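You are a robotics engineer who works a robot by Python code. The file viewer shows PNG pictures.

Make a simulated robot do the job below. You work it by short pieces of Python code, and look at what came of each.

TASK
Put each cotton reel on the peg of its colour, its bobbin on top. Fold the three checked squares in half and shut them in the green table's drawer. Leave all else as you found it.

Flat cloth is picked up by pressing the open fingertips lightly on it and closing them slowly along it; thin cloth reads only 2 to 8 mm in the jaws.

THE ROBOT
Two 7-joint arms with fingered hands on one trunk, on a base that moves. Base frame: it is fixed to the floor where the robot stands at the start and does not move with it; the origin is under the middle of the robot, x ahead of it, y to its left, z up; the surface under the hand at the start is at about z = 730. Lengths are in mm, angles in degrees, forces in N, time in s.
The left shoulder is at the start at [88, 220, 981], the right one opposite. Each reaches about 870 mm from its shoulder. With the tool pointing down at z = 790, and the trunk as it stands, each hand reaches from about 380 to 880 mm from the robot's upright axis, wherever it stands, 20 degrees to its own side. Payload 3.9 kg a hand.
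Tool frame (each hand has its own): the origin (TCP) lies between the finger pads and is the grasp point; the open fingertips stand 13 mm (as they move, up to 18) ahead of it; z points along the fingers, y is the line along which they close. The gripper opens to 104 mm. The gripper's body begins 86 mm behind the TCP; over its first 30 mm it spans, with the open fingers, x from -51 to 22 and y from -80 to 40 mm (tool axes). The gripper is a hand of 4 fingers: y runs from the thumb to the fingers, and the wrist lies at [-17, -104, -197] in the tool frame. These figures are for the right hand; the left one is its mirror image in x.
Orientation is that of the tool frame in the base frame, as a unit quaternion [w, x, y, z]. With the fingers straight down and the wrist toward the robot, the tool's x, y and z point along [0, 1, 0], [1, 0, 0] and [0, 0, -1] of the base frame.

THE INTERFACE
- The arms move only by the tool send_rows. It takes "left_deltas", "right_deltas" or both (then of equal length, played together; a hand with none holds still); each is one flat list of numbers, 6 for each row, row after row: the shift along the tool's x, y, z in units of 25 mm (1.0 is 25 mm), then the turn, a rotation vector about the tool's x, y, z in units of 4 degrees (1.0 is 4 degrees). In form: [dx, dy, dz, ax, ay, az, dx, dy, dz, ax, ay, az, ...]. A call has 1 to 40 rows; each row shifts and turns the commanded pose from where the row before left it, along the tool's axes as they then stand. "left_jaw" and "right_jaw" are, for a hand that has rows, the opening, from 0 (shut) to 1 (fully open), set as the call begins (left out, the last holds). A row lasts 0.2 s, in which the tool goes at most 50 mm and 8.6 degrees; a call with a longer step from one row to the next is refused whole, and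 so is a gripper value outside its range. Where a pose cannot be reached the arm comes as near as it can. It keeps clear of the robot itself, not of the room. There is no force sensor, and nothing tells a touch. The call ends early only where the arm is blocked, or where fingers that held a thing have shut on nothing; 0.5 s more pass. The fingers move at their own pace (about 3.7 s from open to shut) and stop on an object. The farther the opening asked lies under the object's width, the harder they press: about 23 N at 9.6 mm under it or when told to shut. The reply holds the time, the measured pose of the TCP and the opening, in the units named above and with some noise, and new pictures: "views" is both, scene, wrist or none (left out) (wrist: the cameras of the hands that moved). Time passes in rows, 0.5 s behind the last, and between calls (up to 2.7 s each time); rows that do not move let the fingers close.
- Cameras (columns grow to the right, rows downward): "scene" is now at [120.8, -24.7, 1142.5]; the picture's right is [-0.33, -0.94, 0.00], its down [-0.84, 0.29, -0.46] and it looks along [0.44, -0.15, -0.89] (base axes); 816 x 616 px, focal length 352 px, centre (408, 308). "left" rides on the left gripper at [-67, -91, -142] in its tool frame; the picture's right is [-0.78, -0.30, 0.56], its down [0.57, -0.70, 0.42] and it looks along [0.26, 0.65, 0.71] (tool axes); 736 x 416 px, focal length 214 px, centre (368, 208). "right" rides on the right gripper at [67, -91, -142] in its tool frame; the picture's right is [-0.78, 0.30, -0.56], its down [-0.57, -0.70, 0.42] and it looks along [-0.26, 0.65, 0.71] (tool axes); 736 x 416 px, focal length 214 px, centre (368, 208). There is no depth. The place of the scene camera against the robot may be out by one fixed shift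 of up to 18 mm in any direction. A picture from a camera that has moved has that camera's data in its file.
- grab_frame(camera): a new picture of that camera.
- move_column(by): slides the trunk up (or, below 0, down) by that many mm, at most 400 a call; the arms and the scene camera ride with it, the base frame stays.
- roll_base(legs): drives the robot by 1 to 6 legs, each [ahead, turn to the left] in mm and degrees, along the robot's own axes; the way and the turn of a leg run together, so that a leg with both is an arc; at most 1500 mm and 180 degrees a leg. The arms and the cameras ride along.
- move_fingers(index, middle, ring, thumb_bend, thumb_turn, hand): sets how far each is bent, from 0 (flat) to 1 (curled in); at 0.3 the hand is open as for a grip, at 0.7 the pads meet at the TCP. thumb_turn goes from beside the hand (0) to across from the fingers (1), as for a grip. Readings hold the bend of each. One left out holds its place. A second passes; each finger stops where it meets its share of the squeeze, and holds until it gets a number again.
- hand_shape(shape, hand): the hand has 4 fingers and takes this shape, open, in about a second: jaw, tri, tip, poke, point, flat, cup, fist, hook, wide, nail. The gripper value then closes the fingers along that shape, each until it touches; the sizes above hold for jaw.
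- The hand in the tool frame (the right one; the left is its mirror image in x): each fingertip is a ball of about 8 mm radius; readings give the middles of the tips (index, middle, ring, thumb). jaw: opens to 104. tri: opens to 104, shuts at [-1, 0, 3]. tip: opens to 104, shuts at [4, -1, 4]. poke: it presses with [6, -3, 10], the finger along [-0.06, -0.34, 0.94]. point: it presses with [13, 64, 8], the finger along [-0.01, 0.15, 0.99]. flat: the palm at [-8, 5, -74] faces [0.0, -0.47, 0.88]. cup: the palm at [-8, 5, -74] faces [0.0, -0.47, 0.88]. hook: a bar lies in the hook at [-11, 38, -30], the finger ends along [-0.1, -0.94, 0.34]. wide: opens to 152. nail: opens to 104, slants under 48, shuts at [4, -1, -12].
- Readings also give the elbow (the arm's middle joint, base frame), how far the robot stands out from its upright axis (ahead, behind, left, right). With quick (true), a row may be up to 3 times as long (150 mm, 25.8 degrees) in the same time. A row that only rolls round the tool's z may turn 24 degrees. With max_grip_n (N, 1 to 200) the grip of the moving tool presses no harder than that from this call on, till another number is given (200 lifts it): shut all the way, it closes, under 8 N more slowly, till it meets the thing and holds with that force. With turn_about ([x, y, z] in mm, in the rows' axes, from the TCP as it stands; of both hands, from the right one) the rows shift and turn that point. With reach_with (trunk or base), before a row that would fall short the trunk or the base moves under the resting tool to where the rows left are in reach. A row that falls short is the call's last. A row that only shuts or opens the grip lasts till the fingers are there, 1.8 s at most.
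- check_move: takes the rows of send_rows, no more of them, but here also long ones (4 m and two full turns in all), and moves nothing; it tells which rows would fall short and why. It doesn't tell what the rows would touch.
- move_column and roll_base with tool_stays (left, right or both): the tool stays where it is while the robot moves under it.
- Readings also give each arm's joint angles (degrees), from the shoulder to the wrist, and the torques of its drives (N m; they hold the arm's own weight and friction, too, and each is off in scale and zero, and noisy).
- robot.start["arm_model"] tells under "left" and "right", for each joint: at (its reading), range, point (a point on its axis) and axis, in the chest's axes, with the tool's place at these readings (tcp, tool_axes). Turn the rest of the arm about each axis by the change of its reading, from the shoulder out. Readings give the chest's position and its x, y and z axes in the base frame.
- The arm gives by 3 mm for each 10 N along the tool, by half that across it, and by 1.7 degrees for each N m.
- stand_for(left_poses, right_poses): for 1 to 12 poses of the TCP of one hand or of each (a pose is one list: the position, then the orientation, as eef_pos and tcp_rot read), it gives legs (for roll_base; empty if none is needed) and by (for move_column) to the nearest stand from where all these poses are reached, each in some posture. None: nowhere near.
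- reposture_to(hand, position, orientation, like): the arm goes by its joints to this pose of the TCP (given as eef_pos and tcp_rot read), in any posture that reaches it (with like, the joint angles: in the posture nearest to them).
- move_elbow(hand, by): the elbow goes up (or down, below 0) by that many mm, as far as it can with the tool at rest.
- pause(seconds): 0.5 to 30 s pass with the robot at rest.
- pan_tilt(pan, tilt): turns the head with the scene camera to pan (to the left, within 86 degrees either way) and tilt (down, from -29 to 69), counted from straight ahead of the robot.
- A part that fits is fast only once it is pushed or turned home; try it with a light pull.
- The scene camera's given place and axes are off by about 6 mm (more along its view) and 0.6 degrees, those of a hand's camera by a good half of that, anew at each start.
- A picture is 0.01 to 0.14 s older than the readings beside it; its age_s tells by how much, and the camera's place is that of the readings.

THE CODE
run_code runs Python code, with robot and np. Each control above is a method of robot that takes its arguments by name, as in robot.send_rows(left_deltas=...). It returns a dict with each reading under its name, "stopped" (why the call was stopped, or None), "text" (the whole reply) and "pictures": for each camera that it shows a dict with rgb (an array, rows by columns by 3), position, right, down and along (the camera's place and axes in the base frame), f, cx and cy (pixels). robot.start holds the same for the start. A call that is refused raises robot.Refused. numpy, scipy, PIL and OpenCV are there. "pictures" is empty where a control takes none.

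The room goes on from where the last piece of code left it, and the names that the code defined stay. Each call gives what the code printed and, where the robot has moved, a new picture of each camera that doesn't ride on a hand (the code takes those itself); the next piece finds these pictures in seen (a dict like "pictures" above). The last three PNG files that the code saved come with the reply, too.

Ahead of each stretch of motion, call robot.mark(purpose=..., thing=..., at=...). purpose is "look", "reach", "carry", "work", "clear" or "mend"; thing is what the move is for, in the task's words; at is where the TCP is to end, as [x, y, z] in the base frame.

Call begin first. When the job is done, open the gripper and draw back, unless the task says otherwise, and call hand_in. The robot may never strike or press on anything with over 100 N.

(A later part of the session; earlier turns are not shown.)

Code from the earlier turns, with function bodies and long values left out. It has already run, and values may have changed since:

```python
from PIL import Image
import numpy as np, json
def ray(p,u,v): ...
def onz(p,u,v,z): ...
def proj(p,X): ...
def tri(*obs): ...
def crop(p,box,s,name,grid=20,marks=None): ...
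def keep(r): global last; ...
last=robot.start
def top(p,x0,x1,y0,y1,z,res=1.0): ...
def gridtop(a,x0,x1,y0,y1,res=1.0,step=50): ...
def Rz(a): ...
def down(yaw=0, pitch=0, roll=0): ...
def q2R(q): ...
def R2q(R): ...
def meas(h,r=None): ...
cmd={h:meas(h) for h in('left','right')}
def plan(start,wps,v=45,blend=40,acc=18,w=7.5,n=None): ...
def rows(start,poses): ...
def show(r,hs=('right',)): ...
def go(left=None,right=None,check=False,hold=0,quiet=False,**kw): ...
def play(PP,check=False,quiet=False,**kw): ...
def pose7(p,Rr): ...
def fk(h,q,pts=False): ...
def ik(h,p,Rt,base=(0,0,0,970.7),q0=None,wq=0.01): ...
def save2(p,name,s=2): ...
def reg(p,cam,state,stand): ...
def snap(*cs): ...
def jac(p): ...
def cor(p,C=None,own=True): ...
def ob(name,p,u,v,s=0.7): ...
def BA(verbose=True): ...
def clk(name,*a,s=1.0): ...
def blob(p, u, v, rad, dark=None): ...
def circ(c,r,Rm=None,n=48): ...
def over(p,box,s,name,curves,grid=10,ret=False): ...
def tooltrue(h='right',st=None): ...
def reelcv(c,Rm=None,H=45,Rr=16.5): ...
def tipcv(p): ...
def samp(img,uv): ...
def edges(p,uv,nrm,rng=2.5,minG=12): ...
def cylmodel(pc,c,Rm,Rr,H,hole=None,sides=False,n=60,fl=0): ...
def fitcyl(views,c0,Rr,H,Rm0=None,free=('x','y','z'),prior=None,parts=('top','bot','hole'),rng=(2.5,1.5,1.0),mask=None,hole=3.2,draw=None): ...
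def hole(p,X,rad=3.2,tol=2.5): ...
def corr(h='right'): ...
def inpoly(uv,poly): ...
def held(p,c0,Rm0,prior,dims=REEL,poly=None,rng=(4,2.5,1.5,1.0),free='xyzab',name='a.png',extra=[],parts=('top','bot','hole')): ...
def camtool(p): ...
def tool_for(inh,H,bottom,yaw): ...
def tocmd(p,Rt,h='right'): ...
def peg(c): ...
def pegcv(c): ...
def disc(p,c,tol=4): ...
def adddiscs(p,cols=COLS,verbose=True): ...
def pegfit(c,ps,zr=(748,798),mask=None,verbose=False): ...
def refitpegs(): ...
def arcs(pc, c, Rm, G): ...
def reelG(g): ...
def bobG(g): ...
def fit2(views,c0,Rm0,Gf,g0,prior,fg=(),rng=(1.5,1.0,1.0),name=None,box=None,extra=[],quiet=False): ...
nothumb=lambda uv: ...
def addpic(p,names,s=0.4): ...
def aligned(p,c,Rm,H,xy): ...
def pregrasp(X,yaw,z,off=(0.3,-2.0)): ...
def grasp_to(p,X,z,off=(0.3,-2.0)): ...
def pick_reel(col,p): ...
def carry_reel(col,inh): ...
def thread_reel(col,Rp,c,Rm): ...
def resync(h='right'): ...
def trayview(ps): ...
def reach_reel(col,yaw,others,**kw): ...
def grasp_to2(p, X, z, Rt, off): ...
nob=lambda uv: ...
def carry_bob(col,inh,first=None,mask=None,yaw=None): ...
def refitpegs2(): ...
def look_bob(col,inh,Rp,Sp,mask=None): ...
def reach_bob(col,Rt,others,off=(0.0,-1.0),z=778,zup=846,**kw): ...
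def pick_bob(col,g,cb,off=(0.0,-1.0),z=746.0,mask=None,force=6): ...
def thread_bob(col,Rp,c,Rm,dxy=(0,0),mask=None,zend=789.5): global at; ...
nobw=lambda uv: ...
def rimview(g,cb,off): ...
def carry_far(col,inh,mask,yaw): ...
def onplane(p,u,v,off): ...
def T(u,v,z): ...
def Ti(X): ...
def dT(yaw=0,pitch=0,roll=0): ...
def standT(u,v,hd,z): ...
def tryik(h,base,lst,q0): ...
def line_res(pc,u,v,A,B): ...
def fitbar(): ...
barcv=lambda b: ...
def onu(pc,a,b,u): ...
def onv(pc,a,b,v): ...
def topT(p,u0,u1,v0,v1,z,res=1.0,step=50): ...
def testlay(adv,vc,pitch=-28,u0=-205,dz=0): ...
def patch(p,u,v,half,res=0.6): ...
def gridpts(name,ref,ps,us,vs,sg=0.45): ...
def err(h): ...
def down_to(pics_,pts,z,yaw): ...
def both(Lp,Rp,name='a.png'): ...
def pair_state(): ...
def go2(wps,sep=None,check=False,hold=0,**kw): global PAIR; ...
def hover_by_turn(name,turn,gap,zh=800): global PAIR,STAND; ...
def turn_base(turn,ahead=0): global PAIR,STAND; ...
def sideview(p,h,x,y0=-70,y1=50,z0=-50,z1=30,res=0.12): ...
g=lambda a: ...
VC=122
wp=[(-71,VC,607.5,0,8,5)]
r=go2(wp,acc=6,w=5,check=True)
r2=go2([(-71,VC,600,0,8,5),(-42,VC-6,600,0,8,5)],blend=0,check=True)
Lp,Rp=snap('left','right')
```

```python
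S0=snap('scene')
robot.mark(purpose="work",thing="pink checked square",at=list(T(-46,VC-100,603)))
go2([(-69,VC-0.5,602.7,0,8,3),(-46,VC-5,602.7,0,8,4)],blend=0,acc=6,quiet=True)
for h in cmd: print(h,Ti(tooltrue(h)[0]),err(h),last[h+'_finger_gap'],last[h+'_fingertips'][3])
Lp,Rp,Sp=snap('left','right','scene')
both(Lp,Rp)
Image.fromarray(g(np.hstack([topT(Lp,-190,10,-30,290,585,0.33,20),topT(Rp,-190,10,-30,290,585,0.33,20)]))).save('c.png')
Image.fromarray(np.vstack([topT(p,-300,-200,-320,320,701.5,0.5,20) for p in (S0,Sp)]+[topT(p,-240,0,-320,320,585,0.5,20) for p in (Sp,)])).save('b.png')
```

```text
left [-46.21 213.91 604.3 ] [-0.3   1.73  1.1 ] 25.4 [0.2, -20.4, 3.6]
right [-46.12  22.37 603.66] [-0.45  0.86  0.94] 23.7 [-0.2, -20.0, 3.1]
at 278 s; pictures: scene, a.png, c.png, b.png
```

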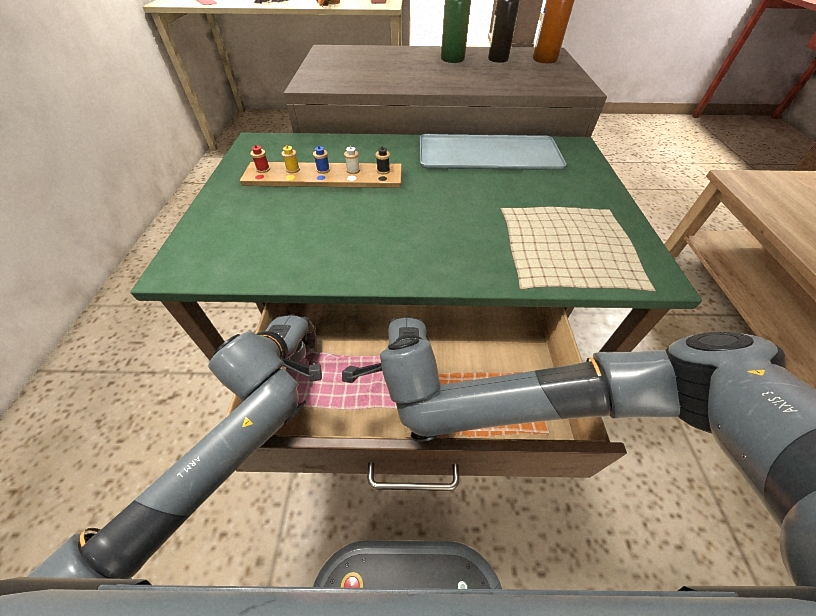

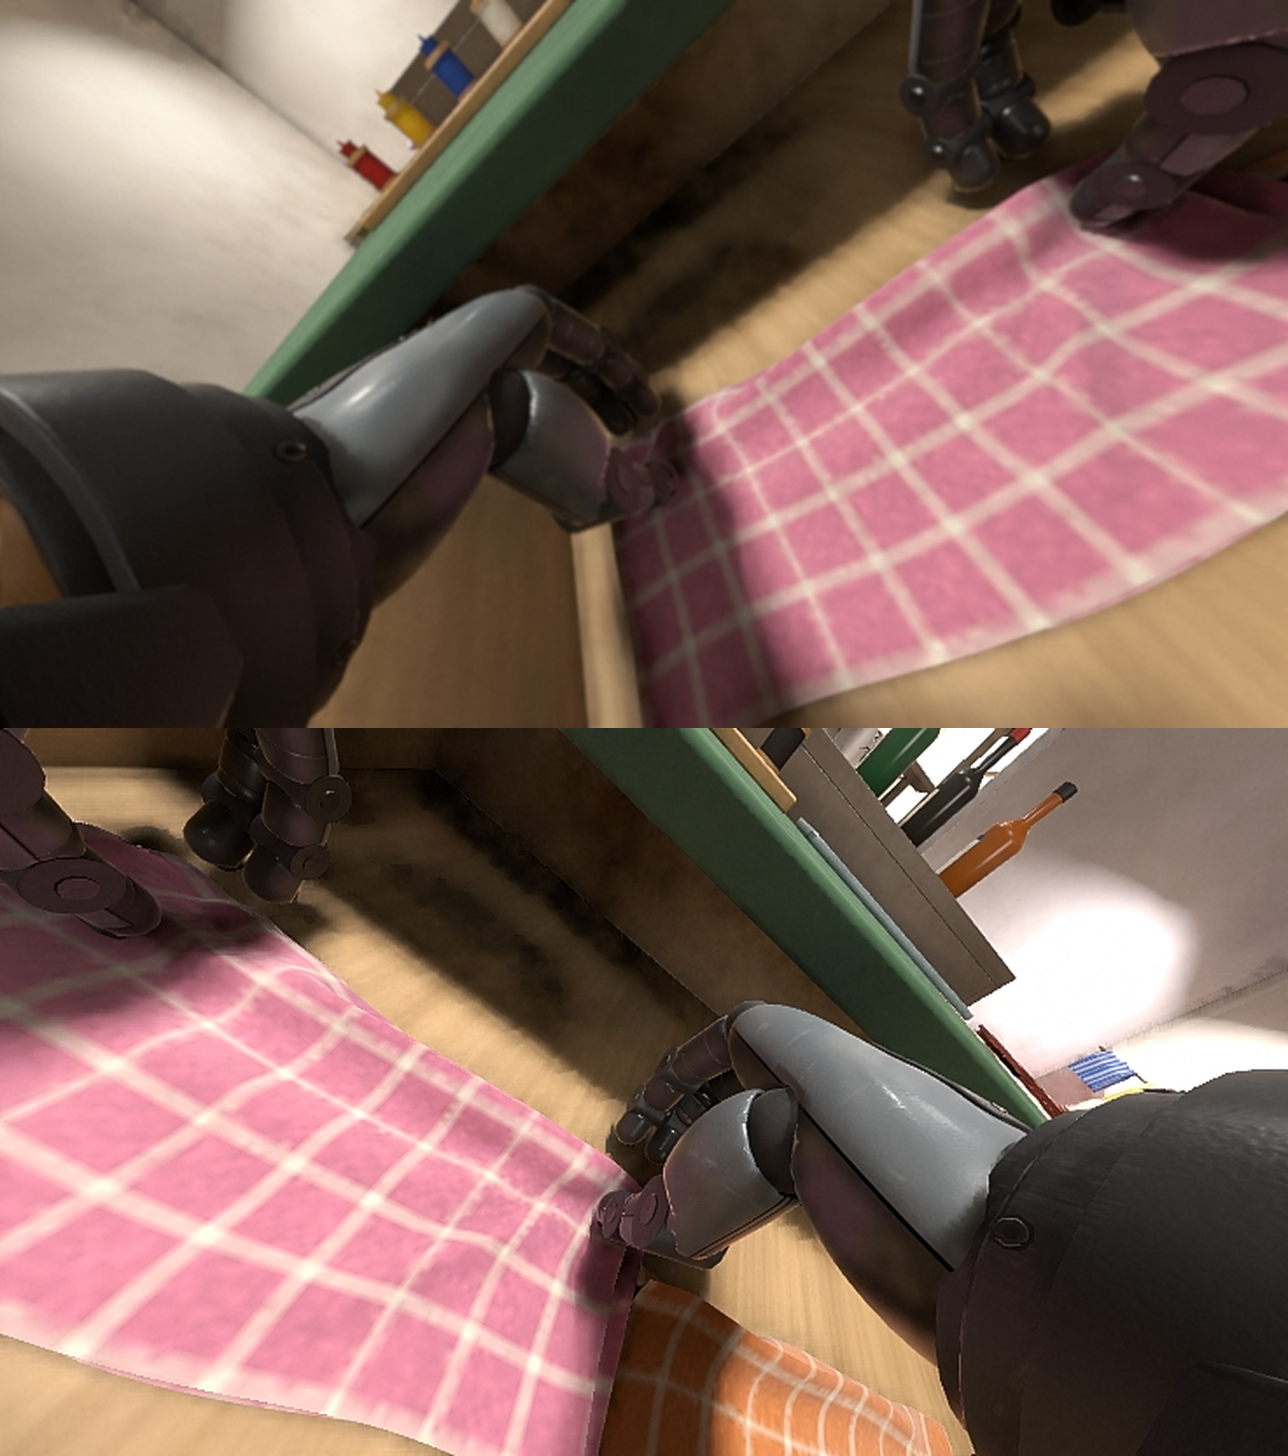

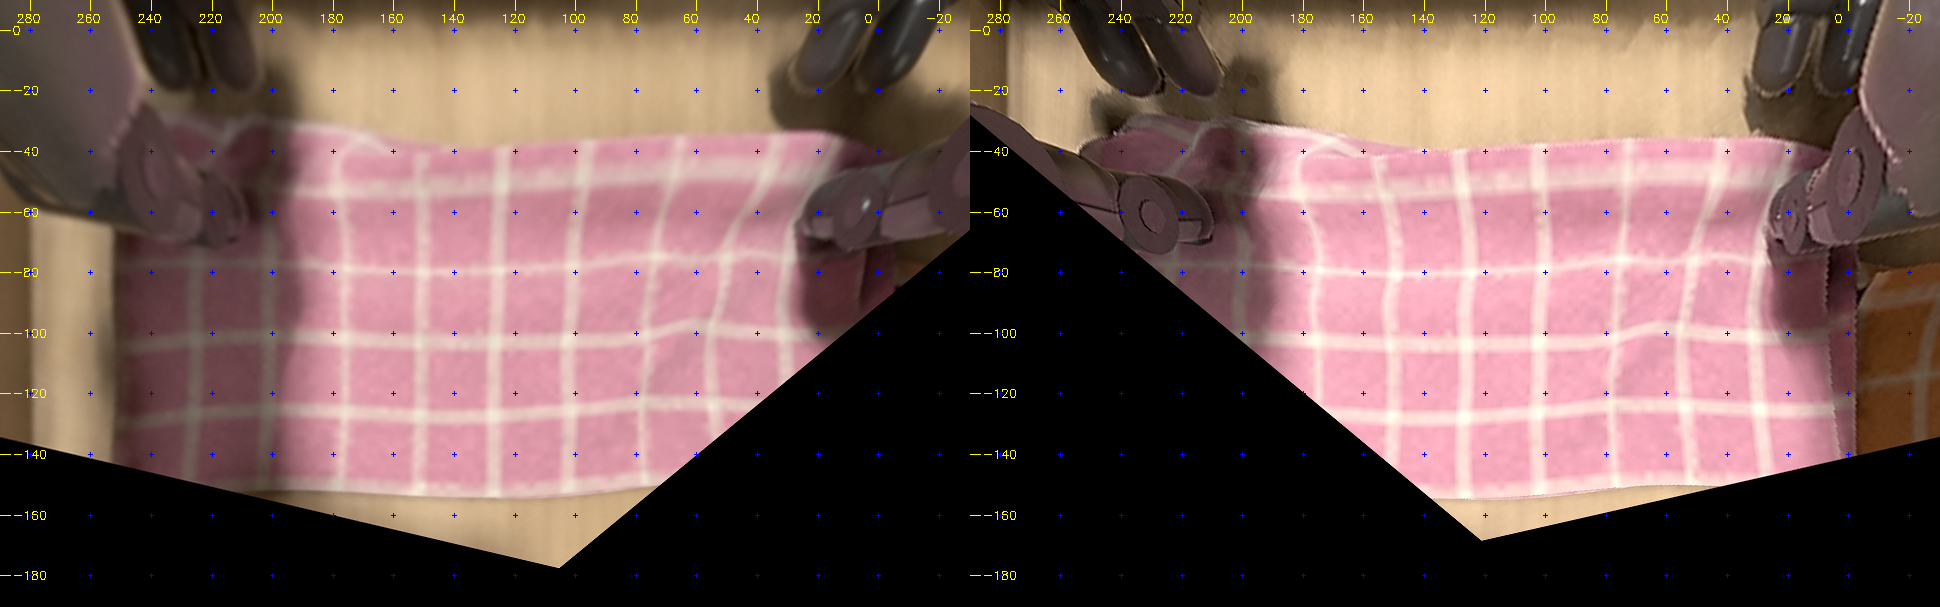

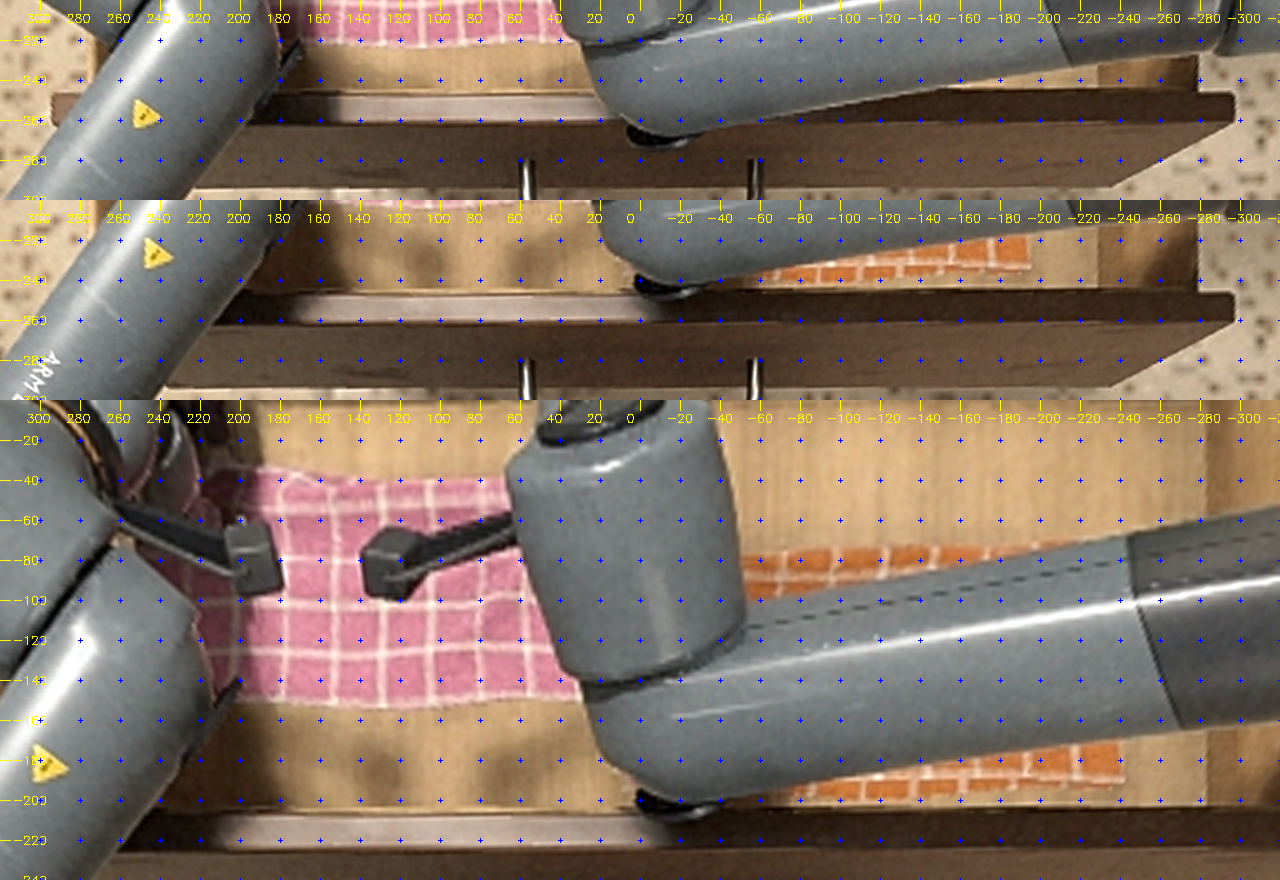

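```python
wp=[(-47,117,616,0,8,8),(-78,117,660,0,4,18),(-100,112,715,0,0,24)]
r=go2(wp,blend=[6,15],acc=8,check=True)
if 'every row' in r['text']:
    robot.mark(purpose="clear",thing="pink checked square",at=list(T(-100,17,715)))
    go2(wp,blend=[6,15],acc=8,quiet=True)
    Lp,Rp=snap('left','right')
    Image.fromarray(g(np.hstack([topT(Lp,-210,0,-60,290,586,0.36,20),topT(Rp,-210,0,-60,290,586,0.36,20)]))).save('c.png')
    yw=hover_by_turn('beige',-14,62); print(yw)
    Lp,Rp,Sp=snap('left','right','scene')
    Image.fromarray(np.hstack([topT(Lp,0,300,-480,-170,730,0.32,20),topT(Rp,0,300,-480,-170,730,0.32,20)])).save('b.png')
    both(Lp,Rp)
    for h in cmd: print(h,Ti(tooltrue(h)[0]),err(h),last[h+'_finger_gap'],last[h+'_fingertips'])
```

```text
10 rows: every row is in reach
left fingertips at the last pose, as now bent (base frame): [[300.0, 90.0, 708.0], [301.0, 110.0, 708.0], [276.0, 130.0, 767.0], [260.0, 102.0, 710.0]]
right fingertips at the last pose, as now bent (base frame): [[287.0, -86.0, 707.0], [285.0, -106.0, 707.0], [257.0, -123.0, 766.0], [246.0, -92.0, 708.0]]
14 rows: every row is in reach
left fingertips at the last pose, as now bent (base frame): [[568.0, -182.0, 794.0], [565.0, -162.0, 794.0], [535.0, -147.0, 852.0], [526.0, -179.0, 795.0]]
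right fingertips at the last pose, as now bent (base frame): [[594.0, -366.0, 793.0], [597.0, -386.0, 793.0], [573.0, -409.0, 851.0], [553.0, -381.0, 794.0]]
left t 284.0 p [ 546.7 -176.3  798.4] err [-0.35  0.69  0.64] rot [ 0.22  0.04 -0.15] gap 61.0 elbow [187.1, 57.9, 946.9] q [72.2, 4.9, -50.7, 50.8, 24.8, -79.5, 65.9]
right t 284.0 p [ 574.9 -378.1  796.7] err [-0.52  1.04 -0.35] rot [ 0.13 -0.04 -0.04] gap 61.8 elbow [126.9, -466.1, 991.0] q [67.5, 49.0, -60.2, 65.5, 68.7, -54.0, 19.6]
None 285.9 [-548.8     0.96 1022.1 ] -13.634879020712173
pair [ 151.15 -318.56  799.18] 199.1106476425136
-1.1515188939637642
left [ 152.32 -219.01  799.28] [0. 0. 0.] 61.0 [[-10.0, 39.1, 3.8], [11.2, 39.3, 4.0], [30.3, -6.4, -54.0], [-0.4, -39.8, 3.4]]
right [ 149.98 -418.11  799.08] [0. 0. 0.] 61.8 [[10.4, 38.8, 3.9], [-11.7, 38.3, 4.0], [-29.9, -8.0, -54.2], [0.2, -39.5, 2.8]]
at 286 s; pictures: scene, c.png, b.png, a.png
```

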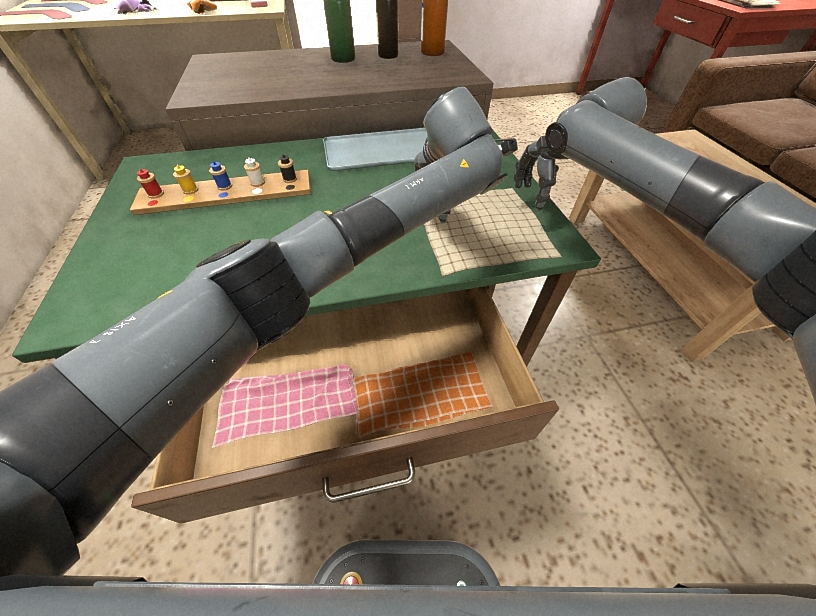

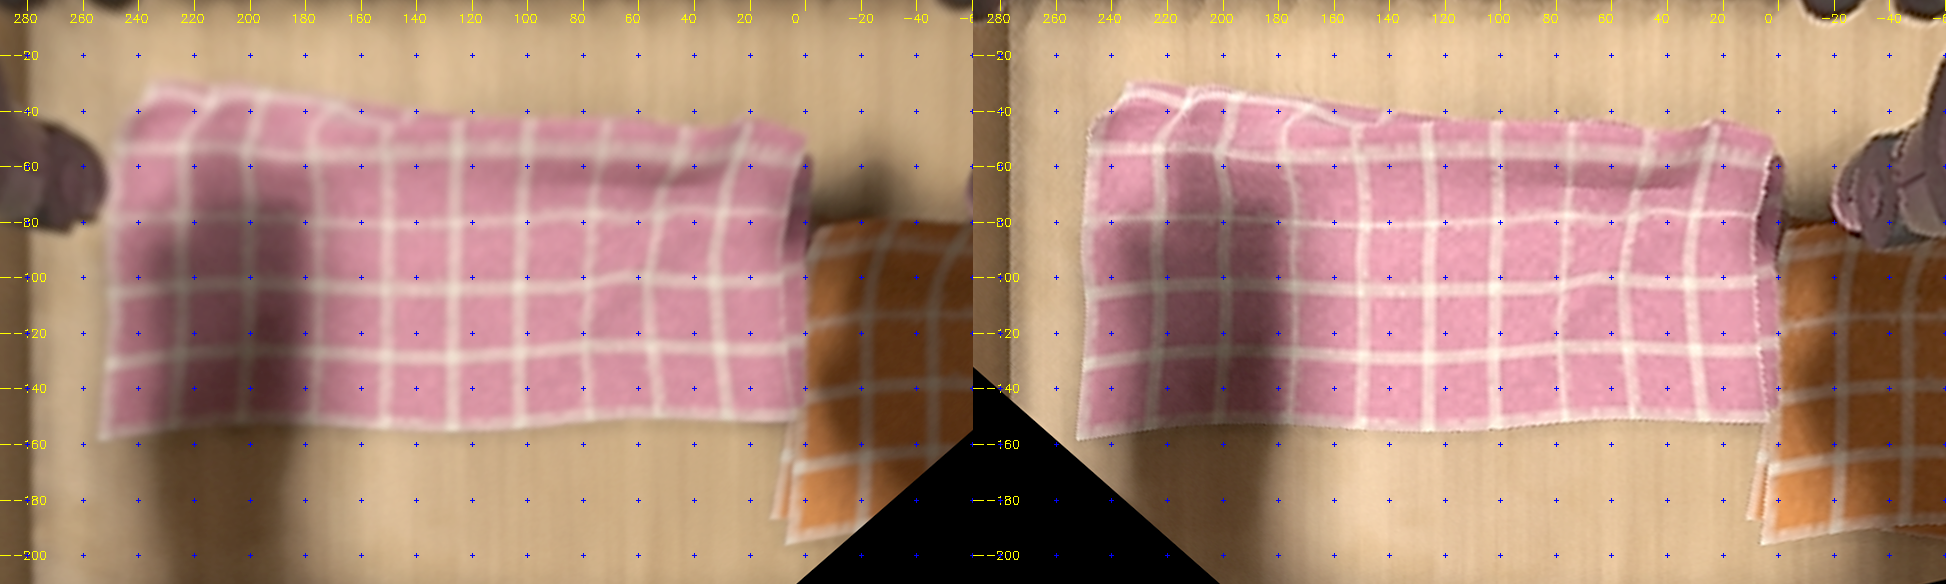

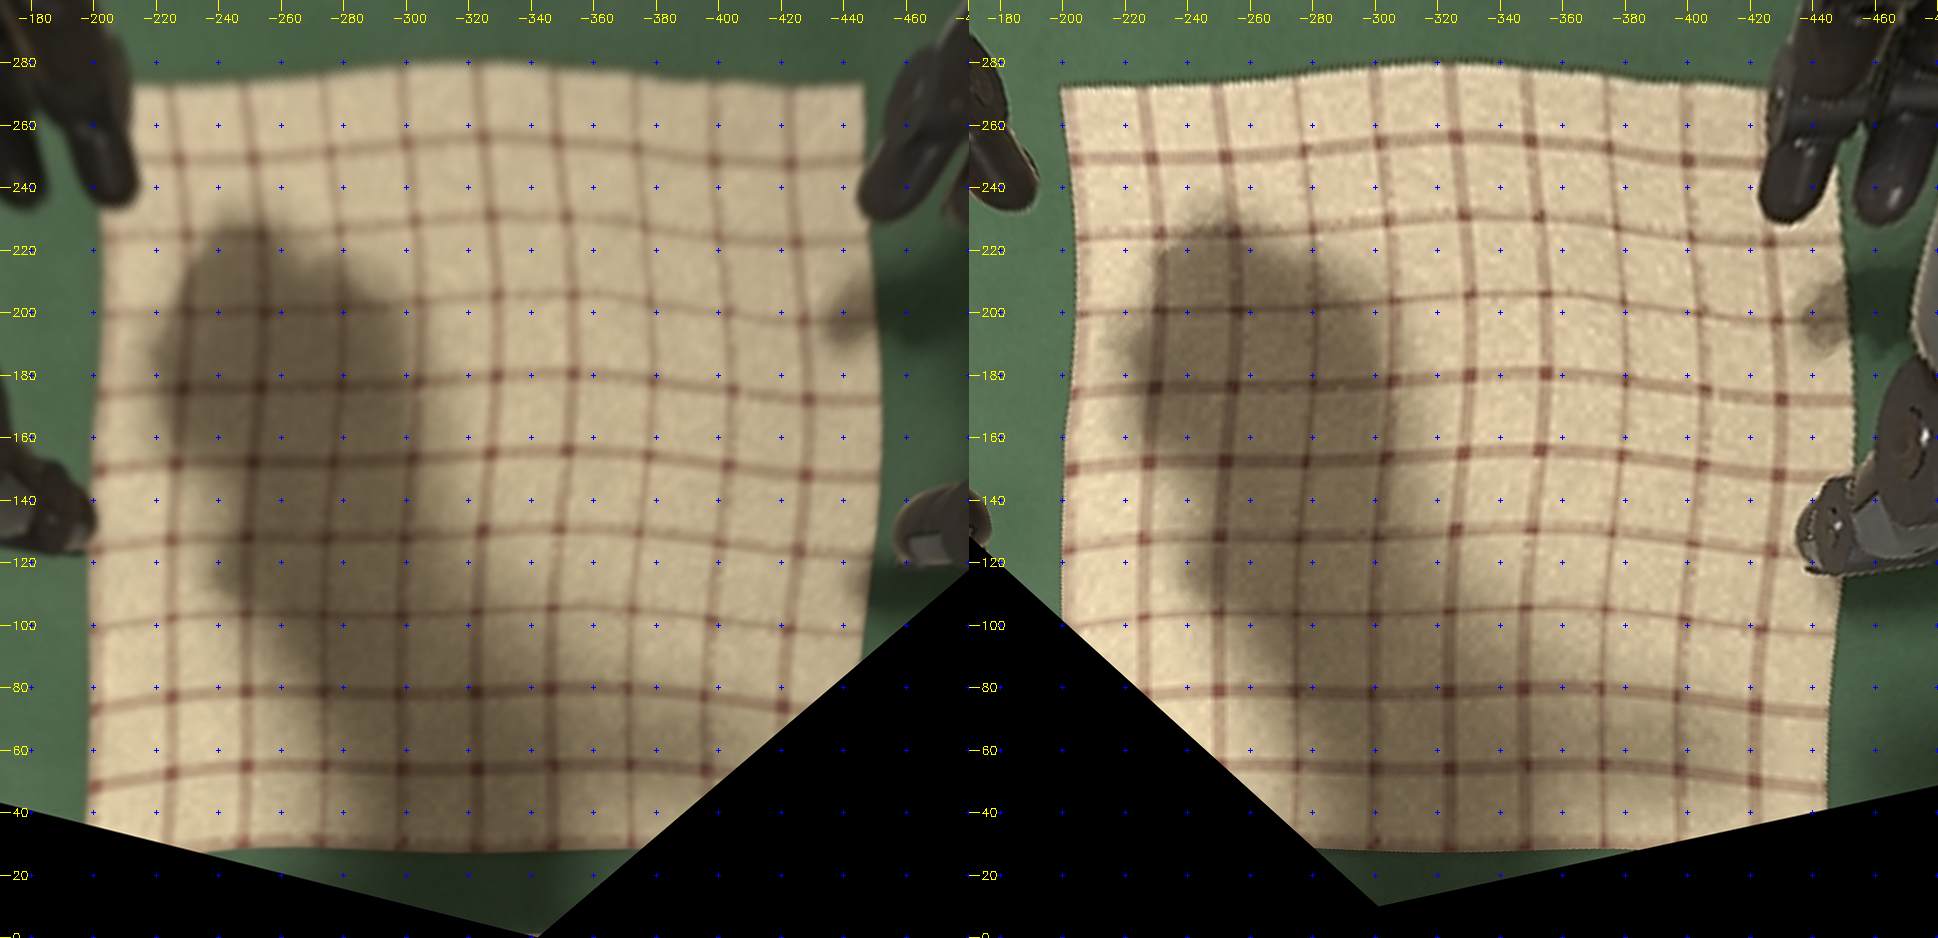

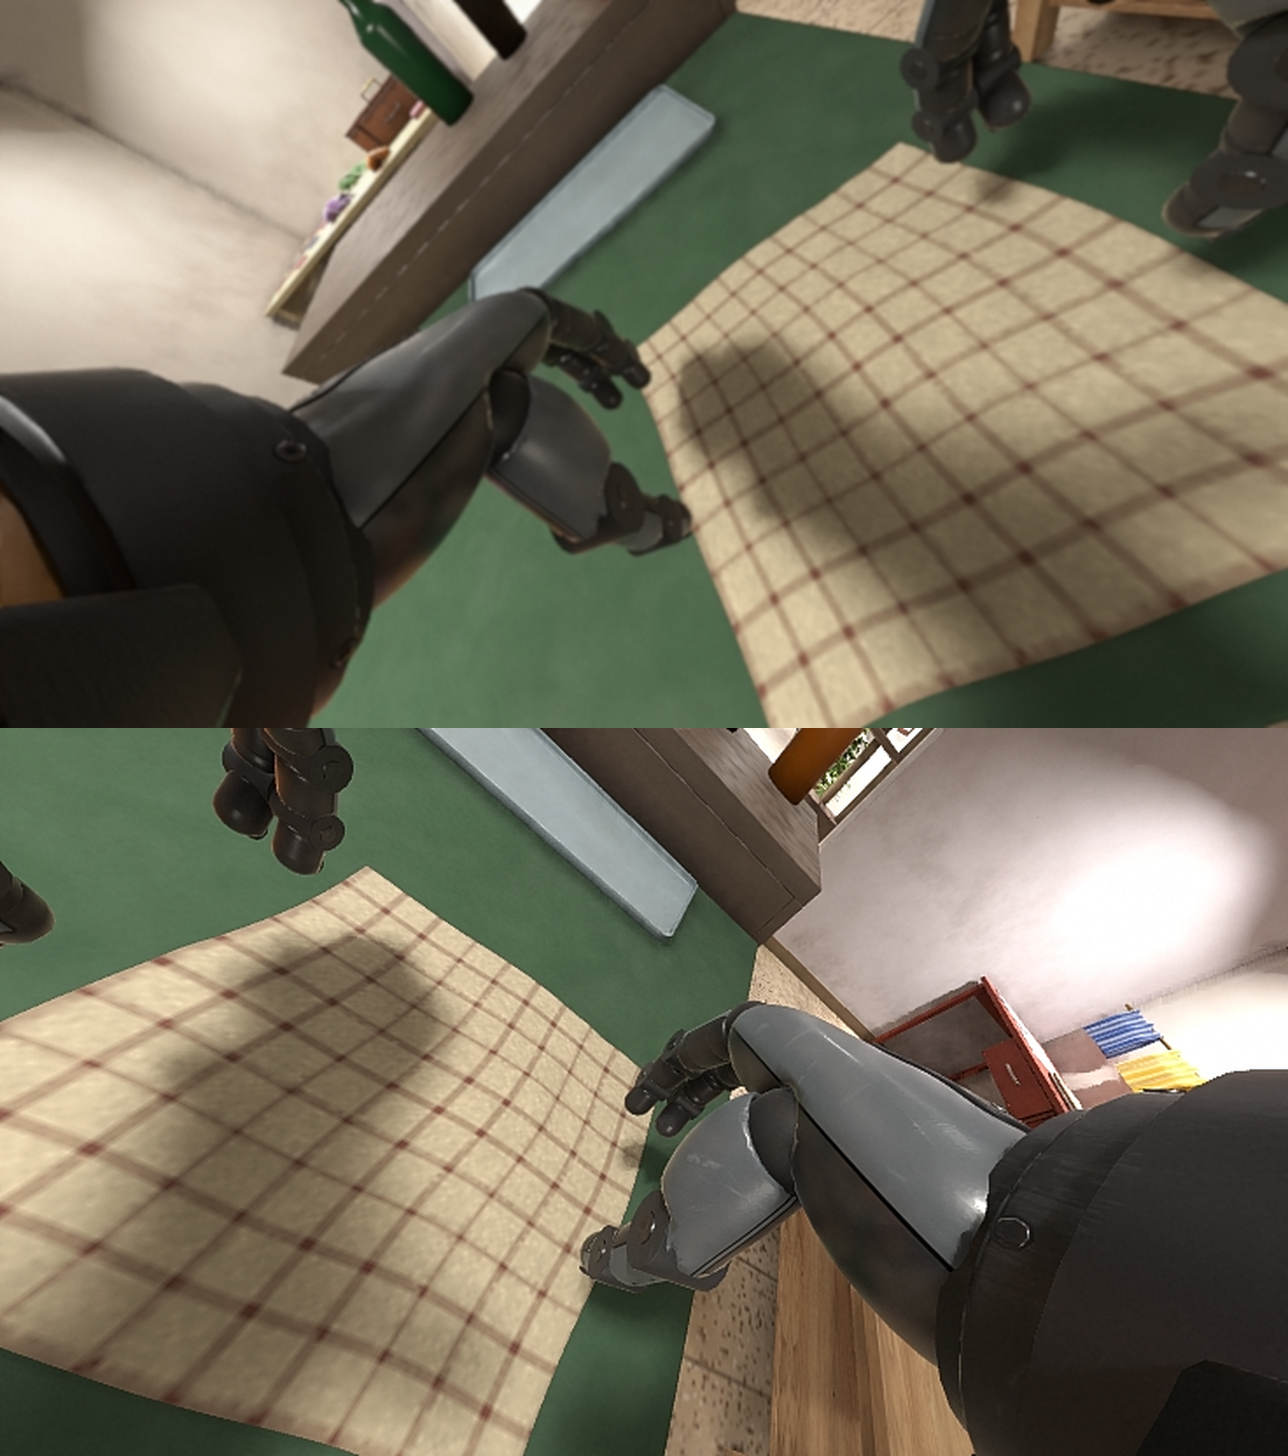

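```python
W=down_to((Lp,Rp),((150,-227.5),(147.2,-424)),740.3,-1)
r=go(**W,blend=0,check=True)
if 'every row' in r['text']:
    robot.mark(purpose="reach",thing="beige checked square",at=list(T(147.2,-424,740)))
    go(**W,blend=0,quiet=True)
    for h in cmd: print(h,Ti(tooltrue(h)[0]),err(h),last[h+'_finger_gap'],last[h+'_fingertips'])
    if all(1.5<err(h)[2]<5.5 for h in cmd):
        r=go(**{h:[(cmd[h][0],None)] for h in cmd},hold=11,left_jaw=0,right_jaw=0,max_grip_n=20,quiet=True)
        for h in cmd: print(h,Ti(tooltrue(h)[0]),err(h),last[h+'_finger_gap'],last[h+'_fingertips'])
    Lp,Rp=snap('left','right')
    Image.fromarray(np.hstack([sideview(Rp,'left',-8,z0=-30,z1=70),sideview(Lp,'right',8,z0=-30,z1=70)])).save('b.png')
    Image.fromarray(np.hstack([topT(Lp,20,280,-480,-170,730,0.32,20),topT(Rp,20,280,-480,-170,730,0.32,20)])).save('c.png')
    both(Lp,Rp)
```

```text
6 rows: every row is in reach
left fingertips at the last pose, as now bent (base frame): [[538.0, -366.0, 734.0], [539.0, -345.0, 734.0], [495.0, -323.0, 793.0], [460.0, -350.0, 736.0]]
right fingertips at the last pose, as now bent (base frame): [[518.0, -548.0, 734.0], [516.0, -569.0, 734.0], [469.0, -583.0, 792.0], [440.0, -551.0, 735.0]]
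left [ 149.48 -228.65  743.54] [-0.58 -0.96  3.18] 60.8 [[-10.0, 39.1, 3.8], [11.2, 39.3, 4.0], [30.3, -6.4, -54.0], [-0.1, -38.6, 2.9]]
right [ 146.42 -425.23  743.26] [-1.   -1.11  3.08] 61.8 [[10.4, 38.8, 3.9], [-10.5, 38.7, 3.3], [-29.9, -8.0, -54.2], [0.2, -39.5, 2.8]]
left [ 148.77 -230.    745.44] [-1.28 -2.31  5.08] 0.0 [[-7.3, 2.7, 3.2], [11.2, 1.1, 4.0], [29.7, -4.3, -64.3], [-0.4, -10.9, 4.2]]
right [ 146.2  -423.74  743.96] [-1.22  0.37  3.78] 0.0 [[7.1, -1.8, 1.8], [-10.7, -0.9, 1.2], [-30.1, -5.4, -64.3], [-1.2, -12.8, 2.6]]
at 293 s; pictures: scene, b.png, c.png, a.png
```

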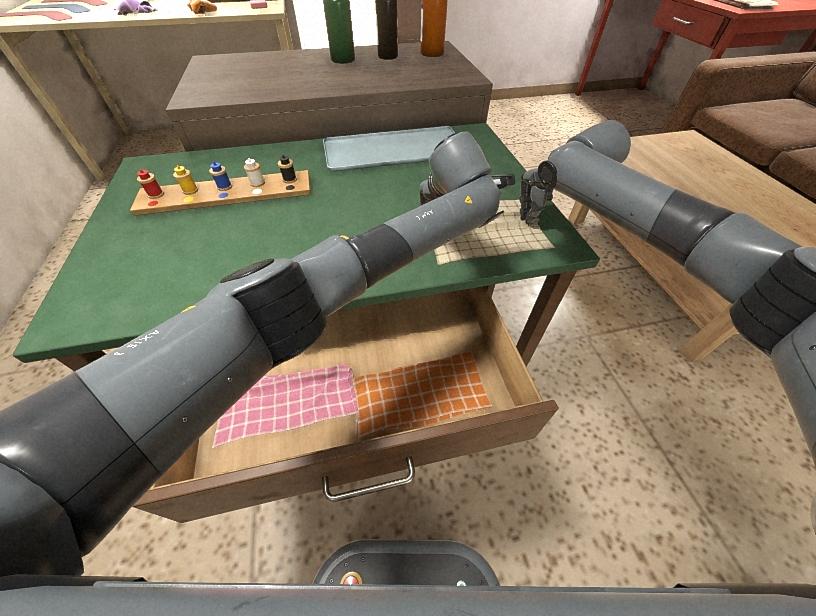

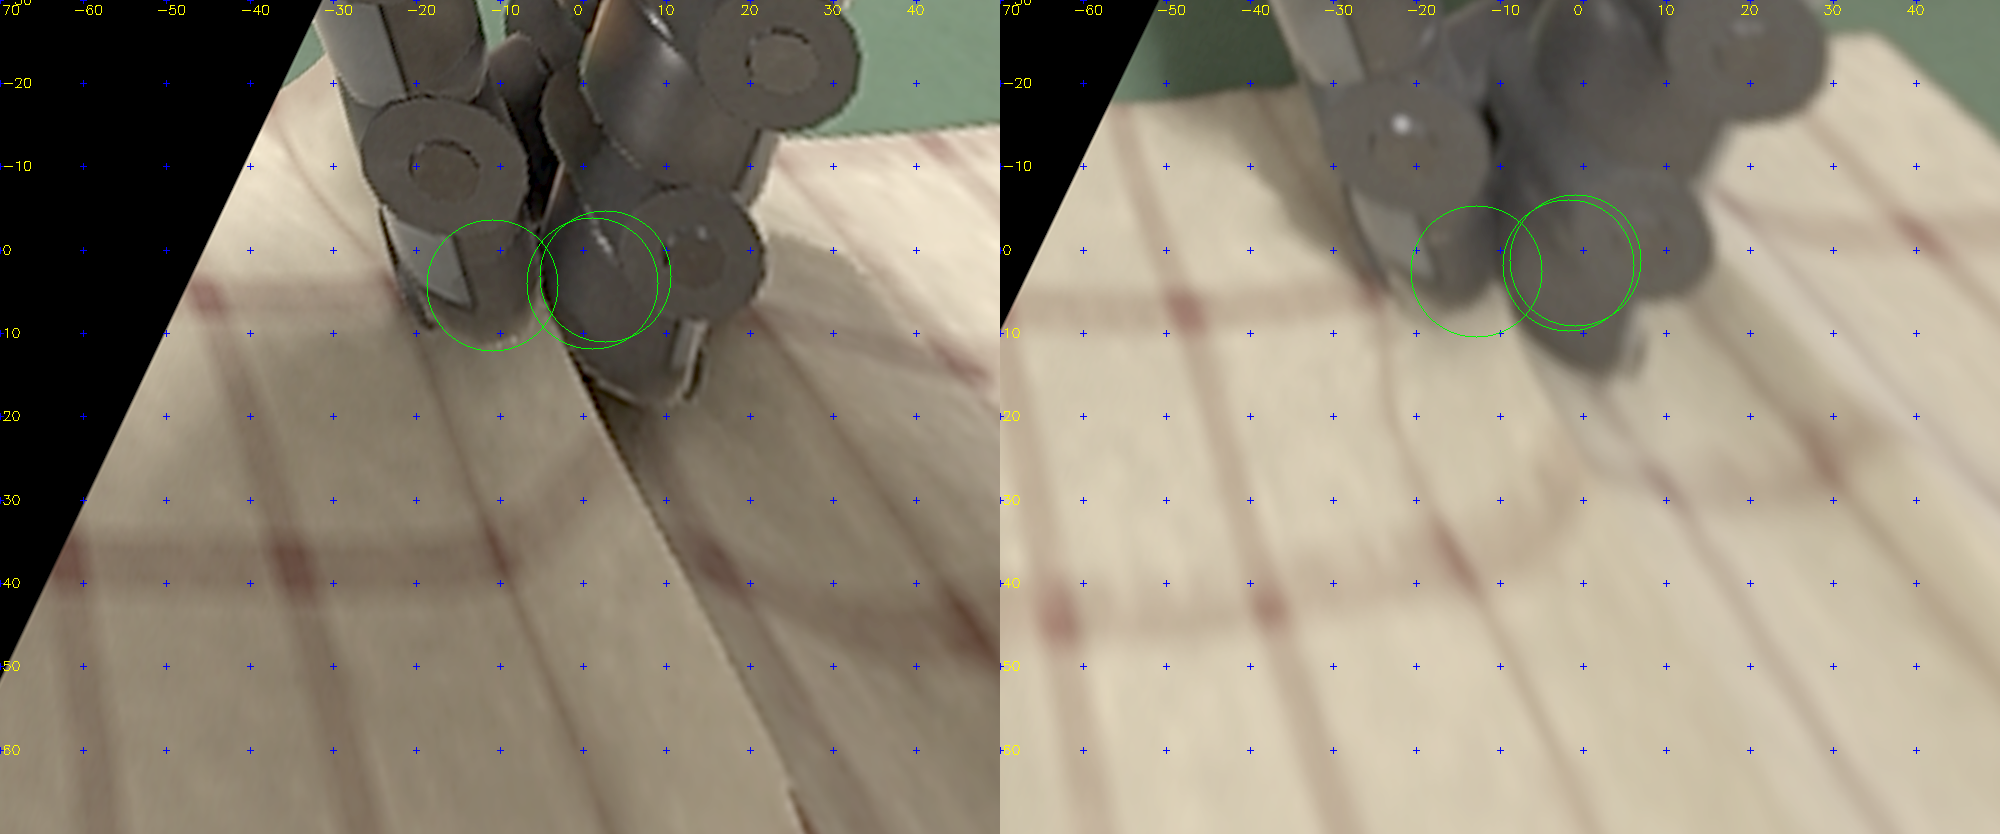

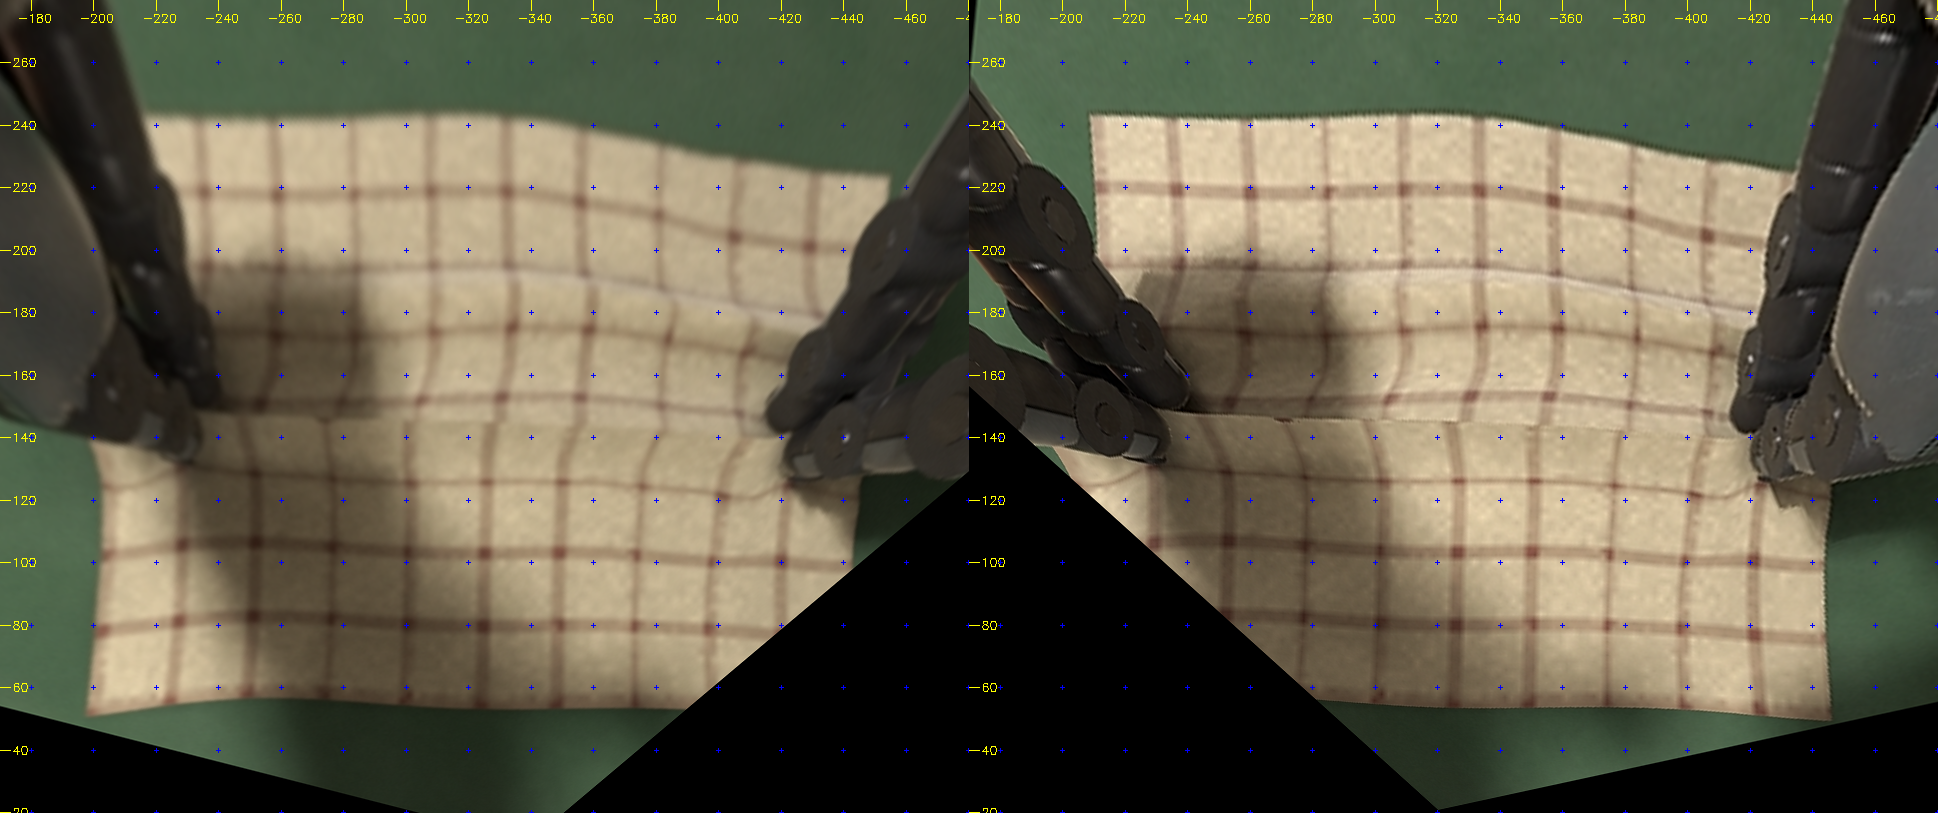

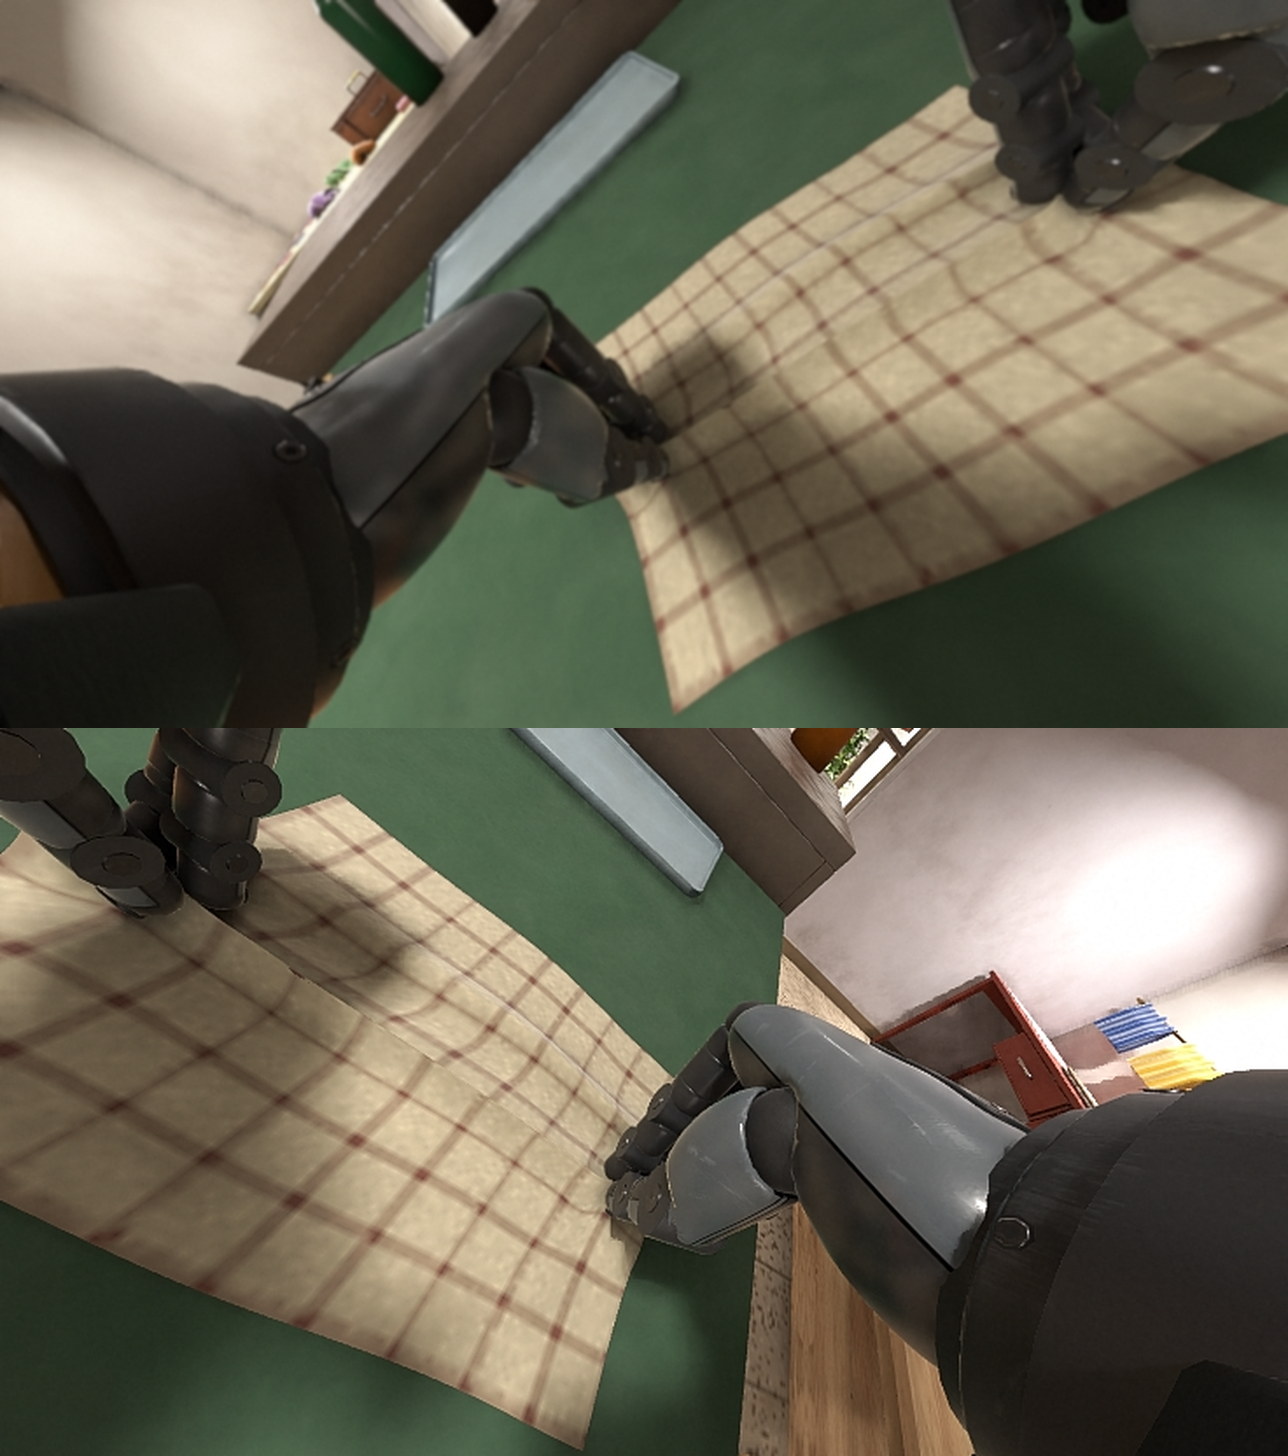

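```python
robot.mark(purpose="carry",thing="beige checked square",at=list(T(147,-424,792)))
r=go(**{h:[(cmd[h][0]+[0,0,52],None,10)] for h in cmd},acc=6,quiet=True)
for h in cmd: print(h,Ti(tooltrue(h)[0]),err(h),last[h+'_finger_gap'],last[h+'_fingertips'])
Lp,Rp,Sp=snap('left','right','scene')
Image.fromarray(np.hstack([sideview(Rp,'left',-8,z0=-30,z1=70),sideview(Lp,'right',8,z0=-30,z1=70)])).save('b.png')
Image.fromarray(np.hstack([topT(Lp,20,280,-480,-170,730,0.32,20),topT(Rp,20,280,-480,-170,730,0.32,20)])).save('c.png')
both(Lp,Rp)
```

```text
left [ 150.27 -229.12  792.92] [ 0.27 -1.6   0.58] 0.0 [[-7.3, 2.7, 3.2], [11.4, -2.9, 2.6], [29.7, -4.3, -64.3], [-0.4, -10.9, 4.2]]
right [ 146.5  -424.91  792.01] [-0.73 -0.79 -0.32] 0.0 [[6.3, -3.1, 1.5], [-10.7, -0.9, 1.2], [-30.1, -5.4, -64.3], [-3.0, -13.1, 2.8]]
at 295 s; pictures: scene, b.png, c.png, a.png
```

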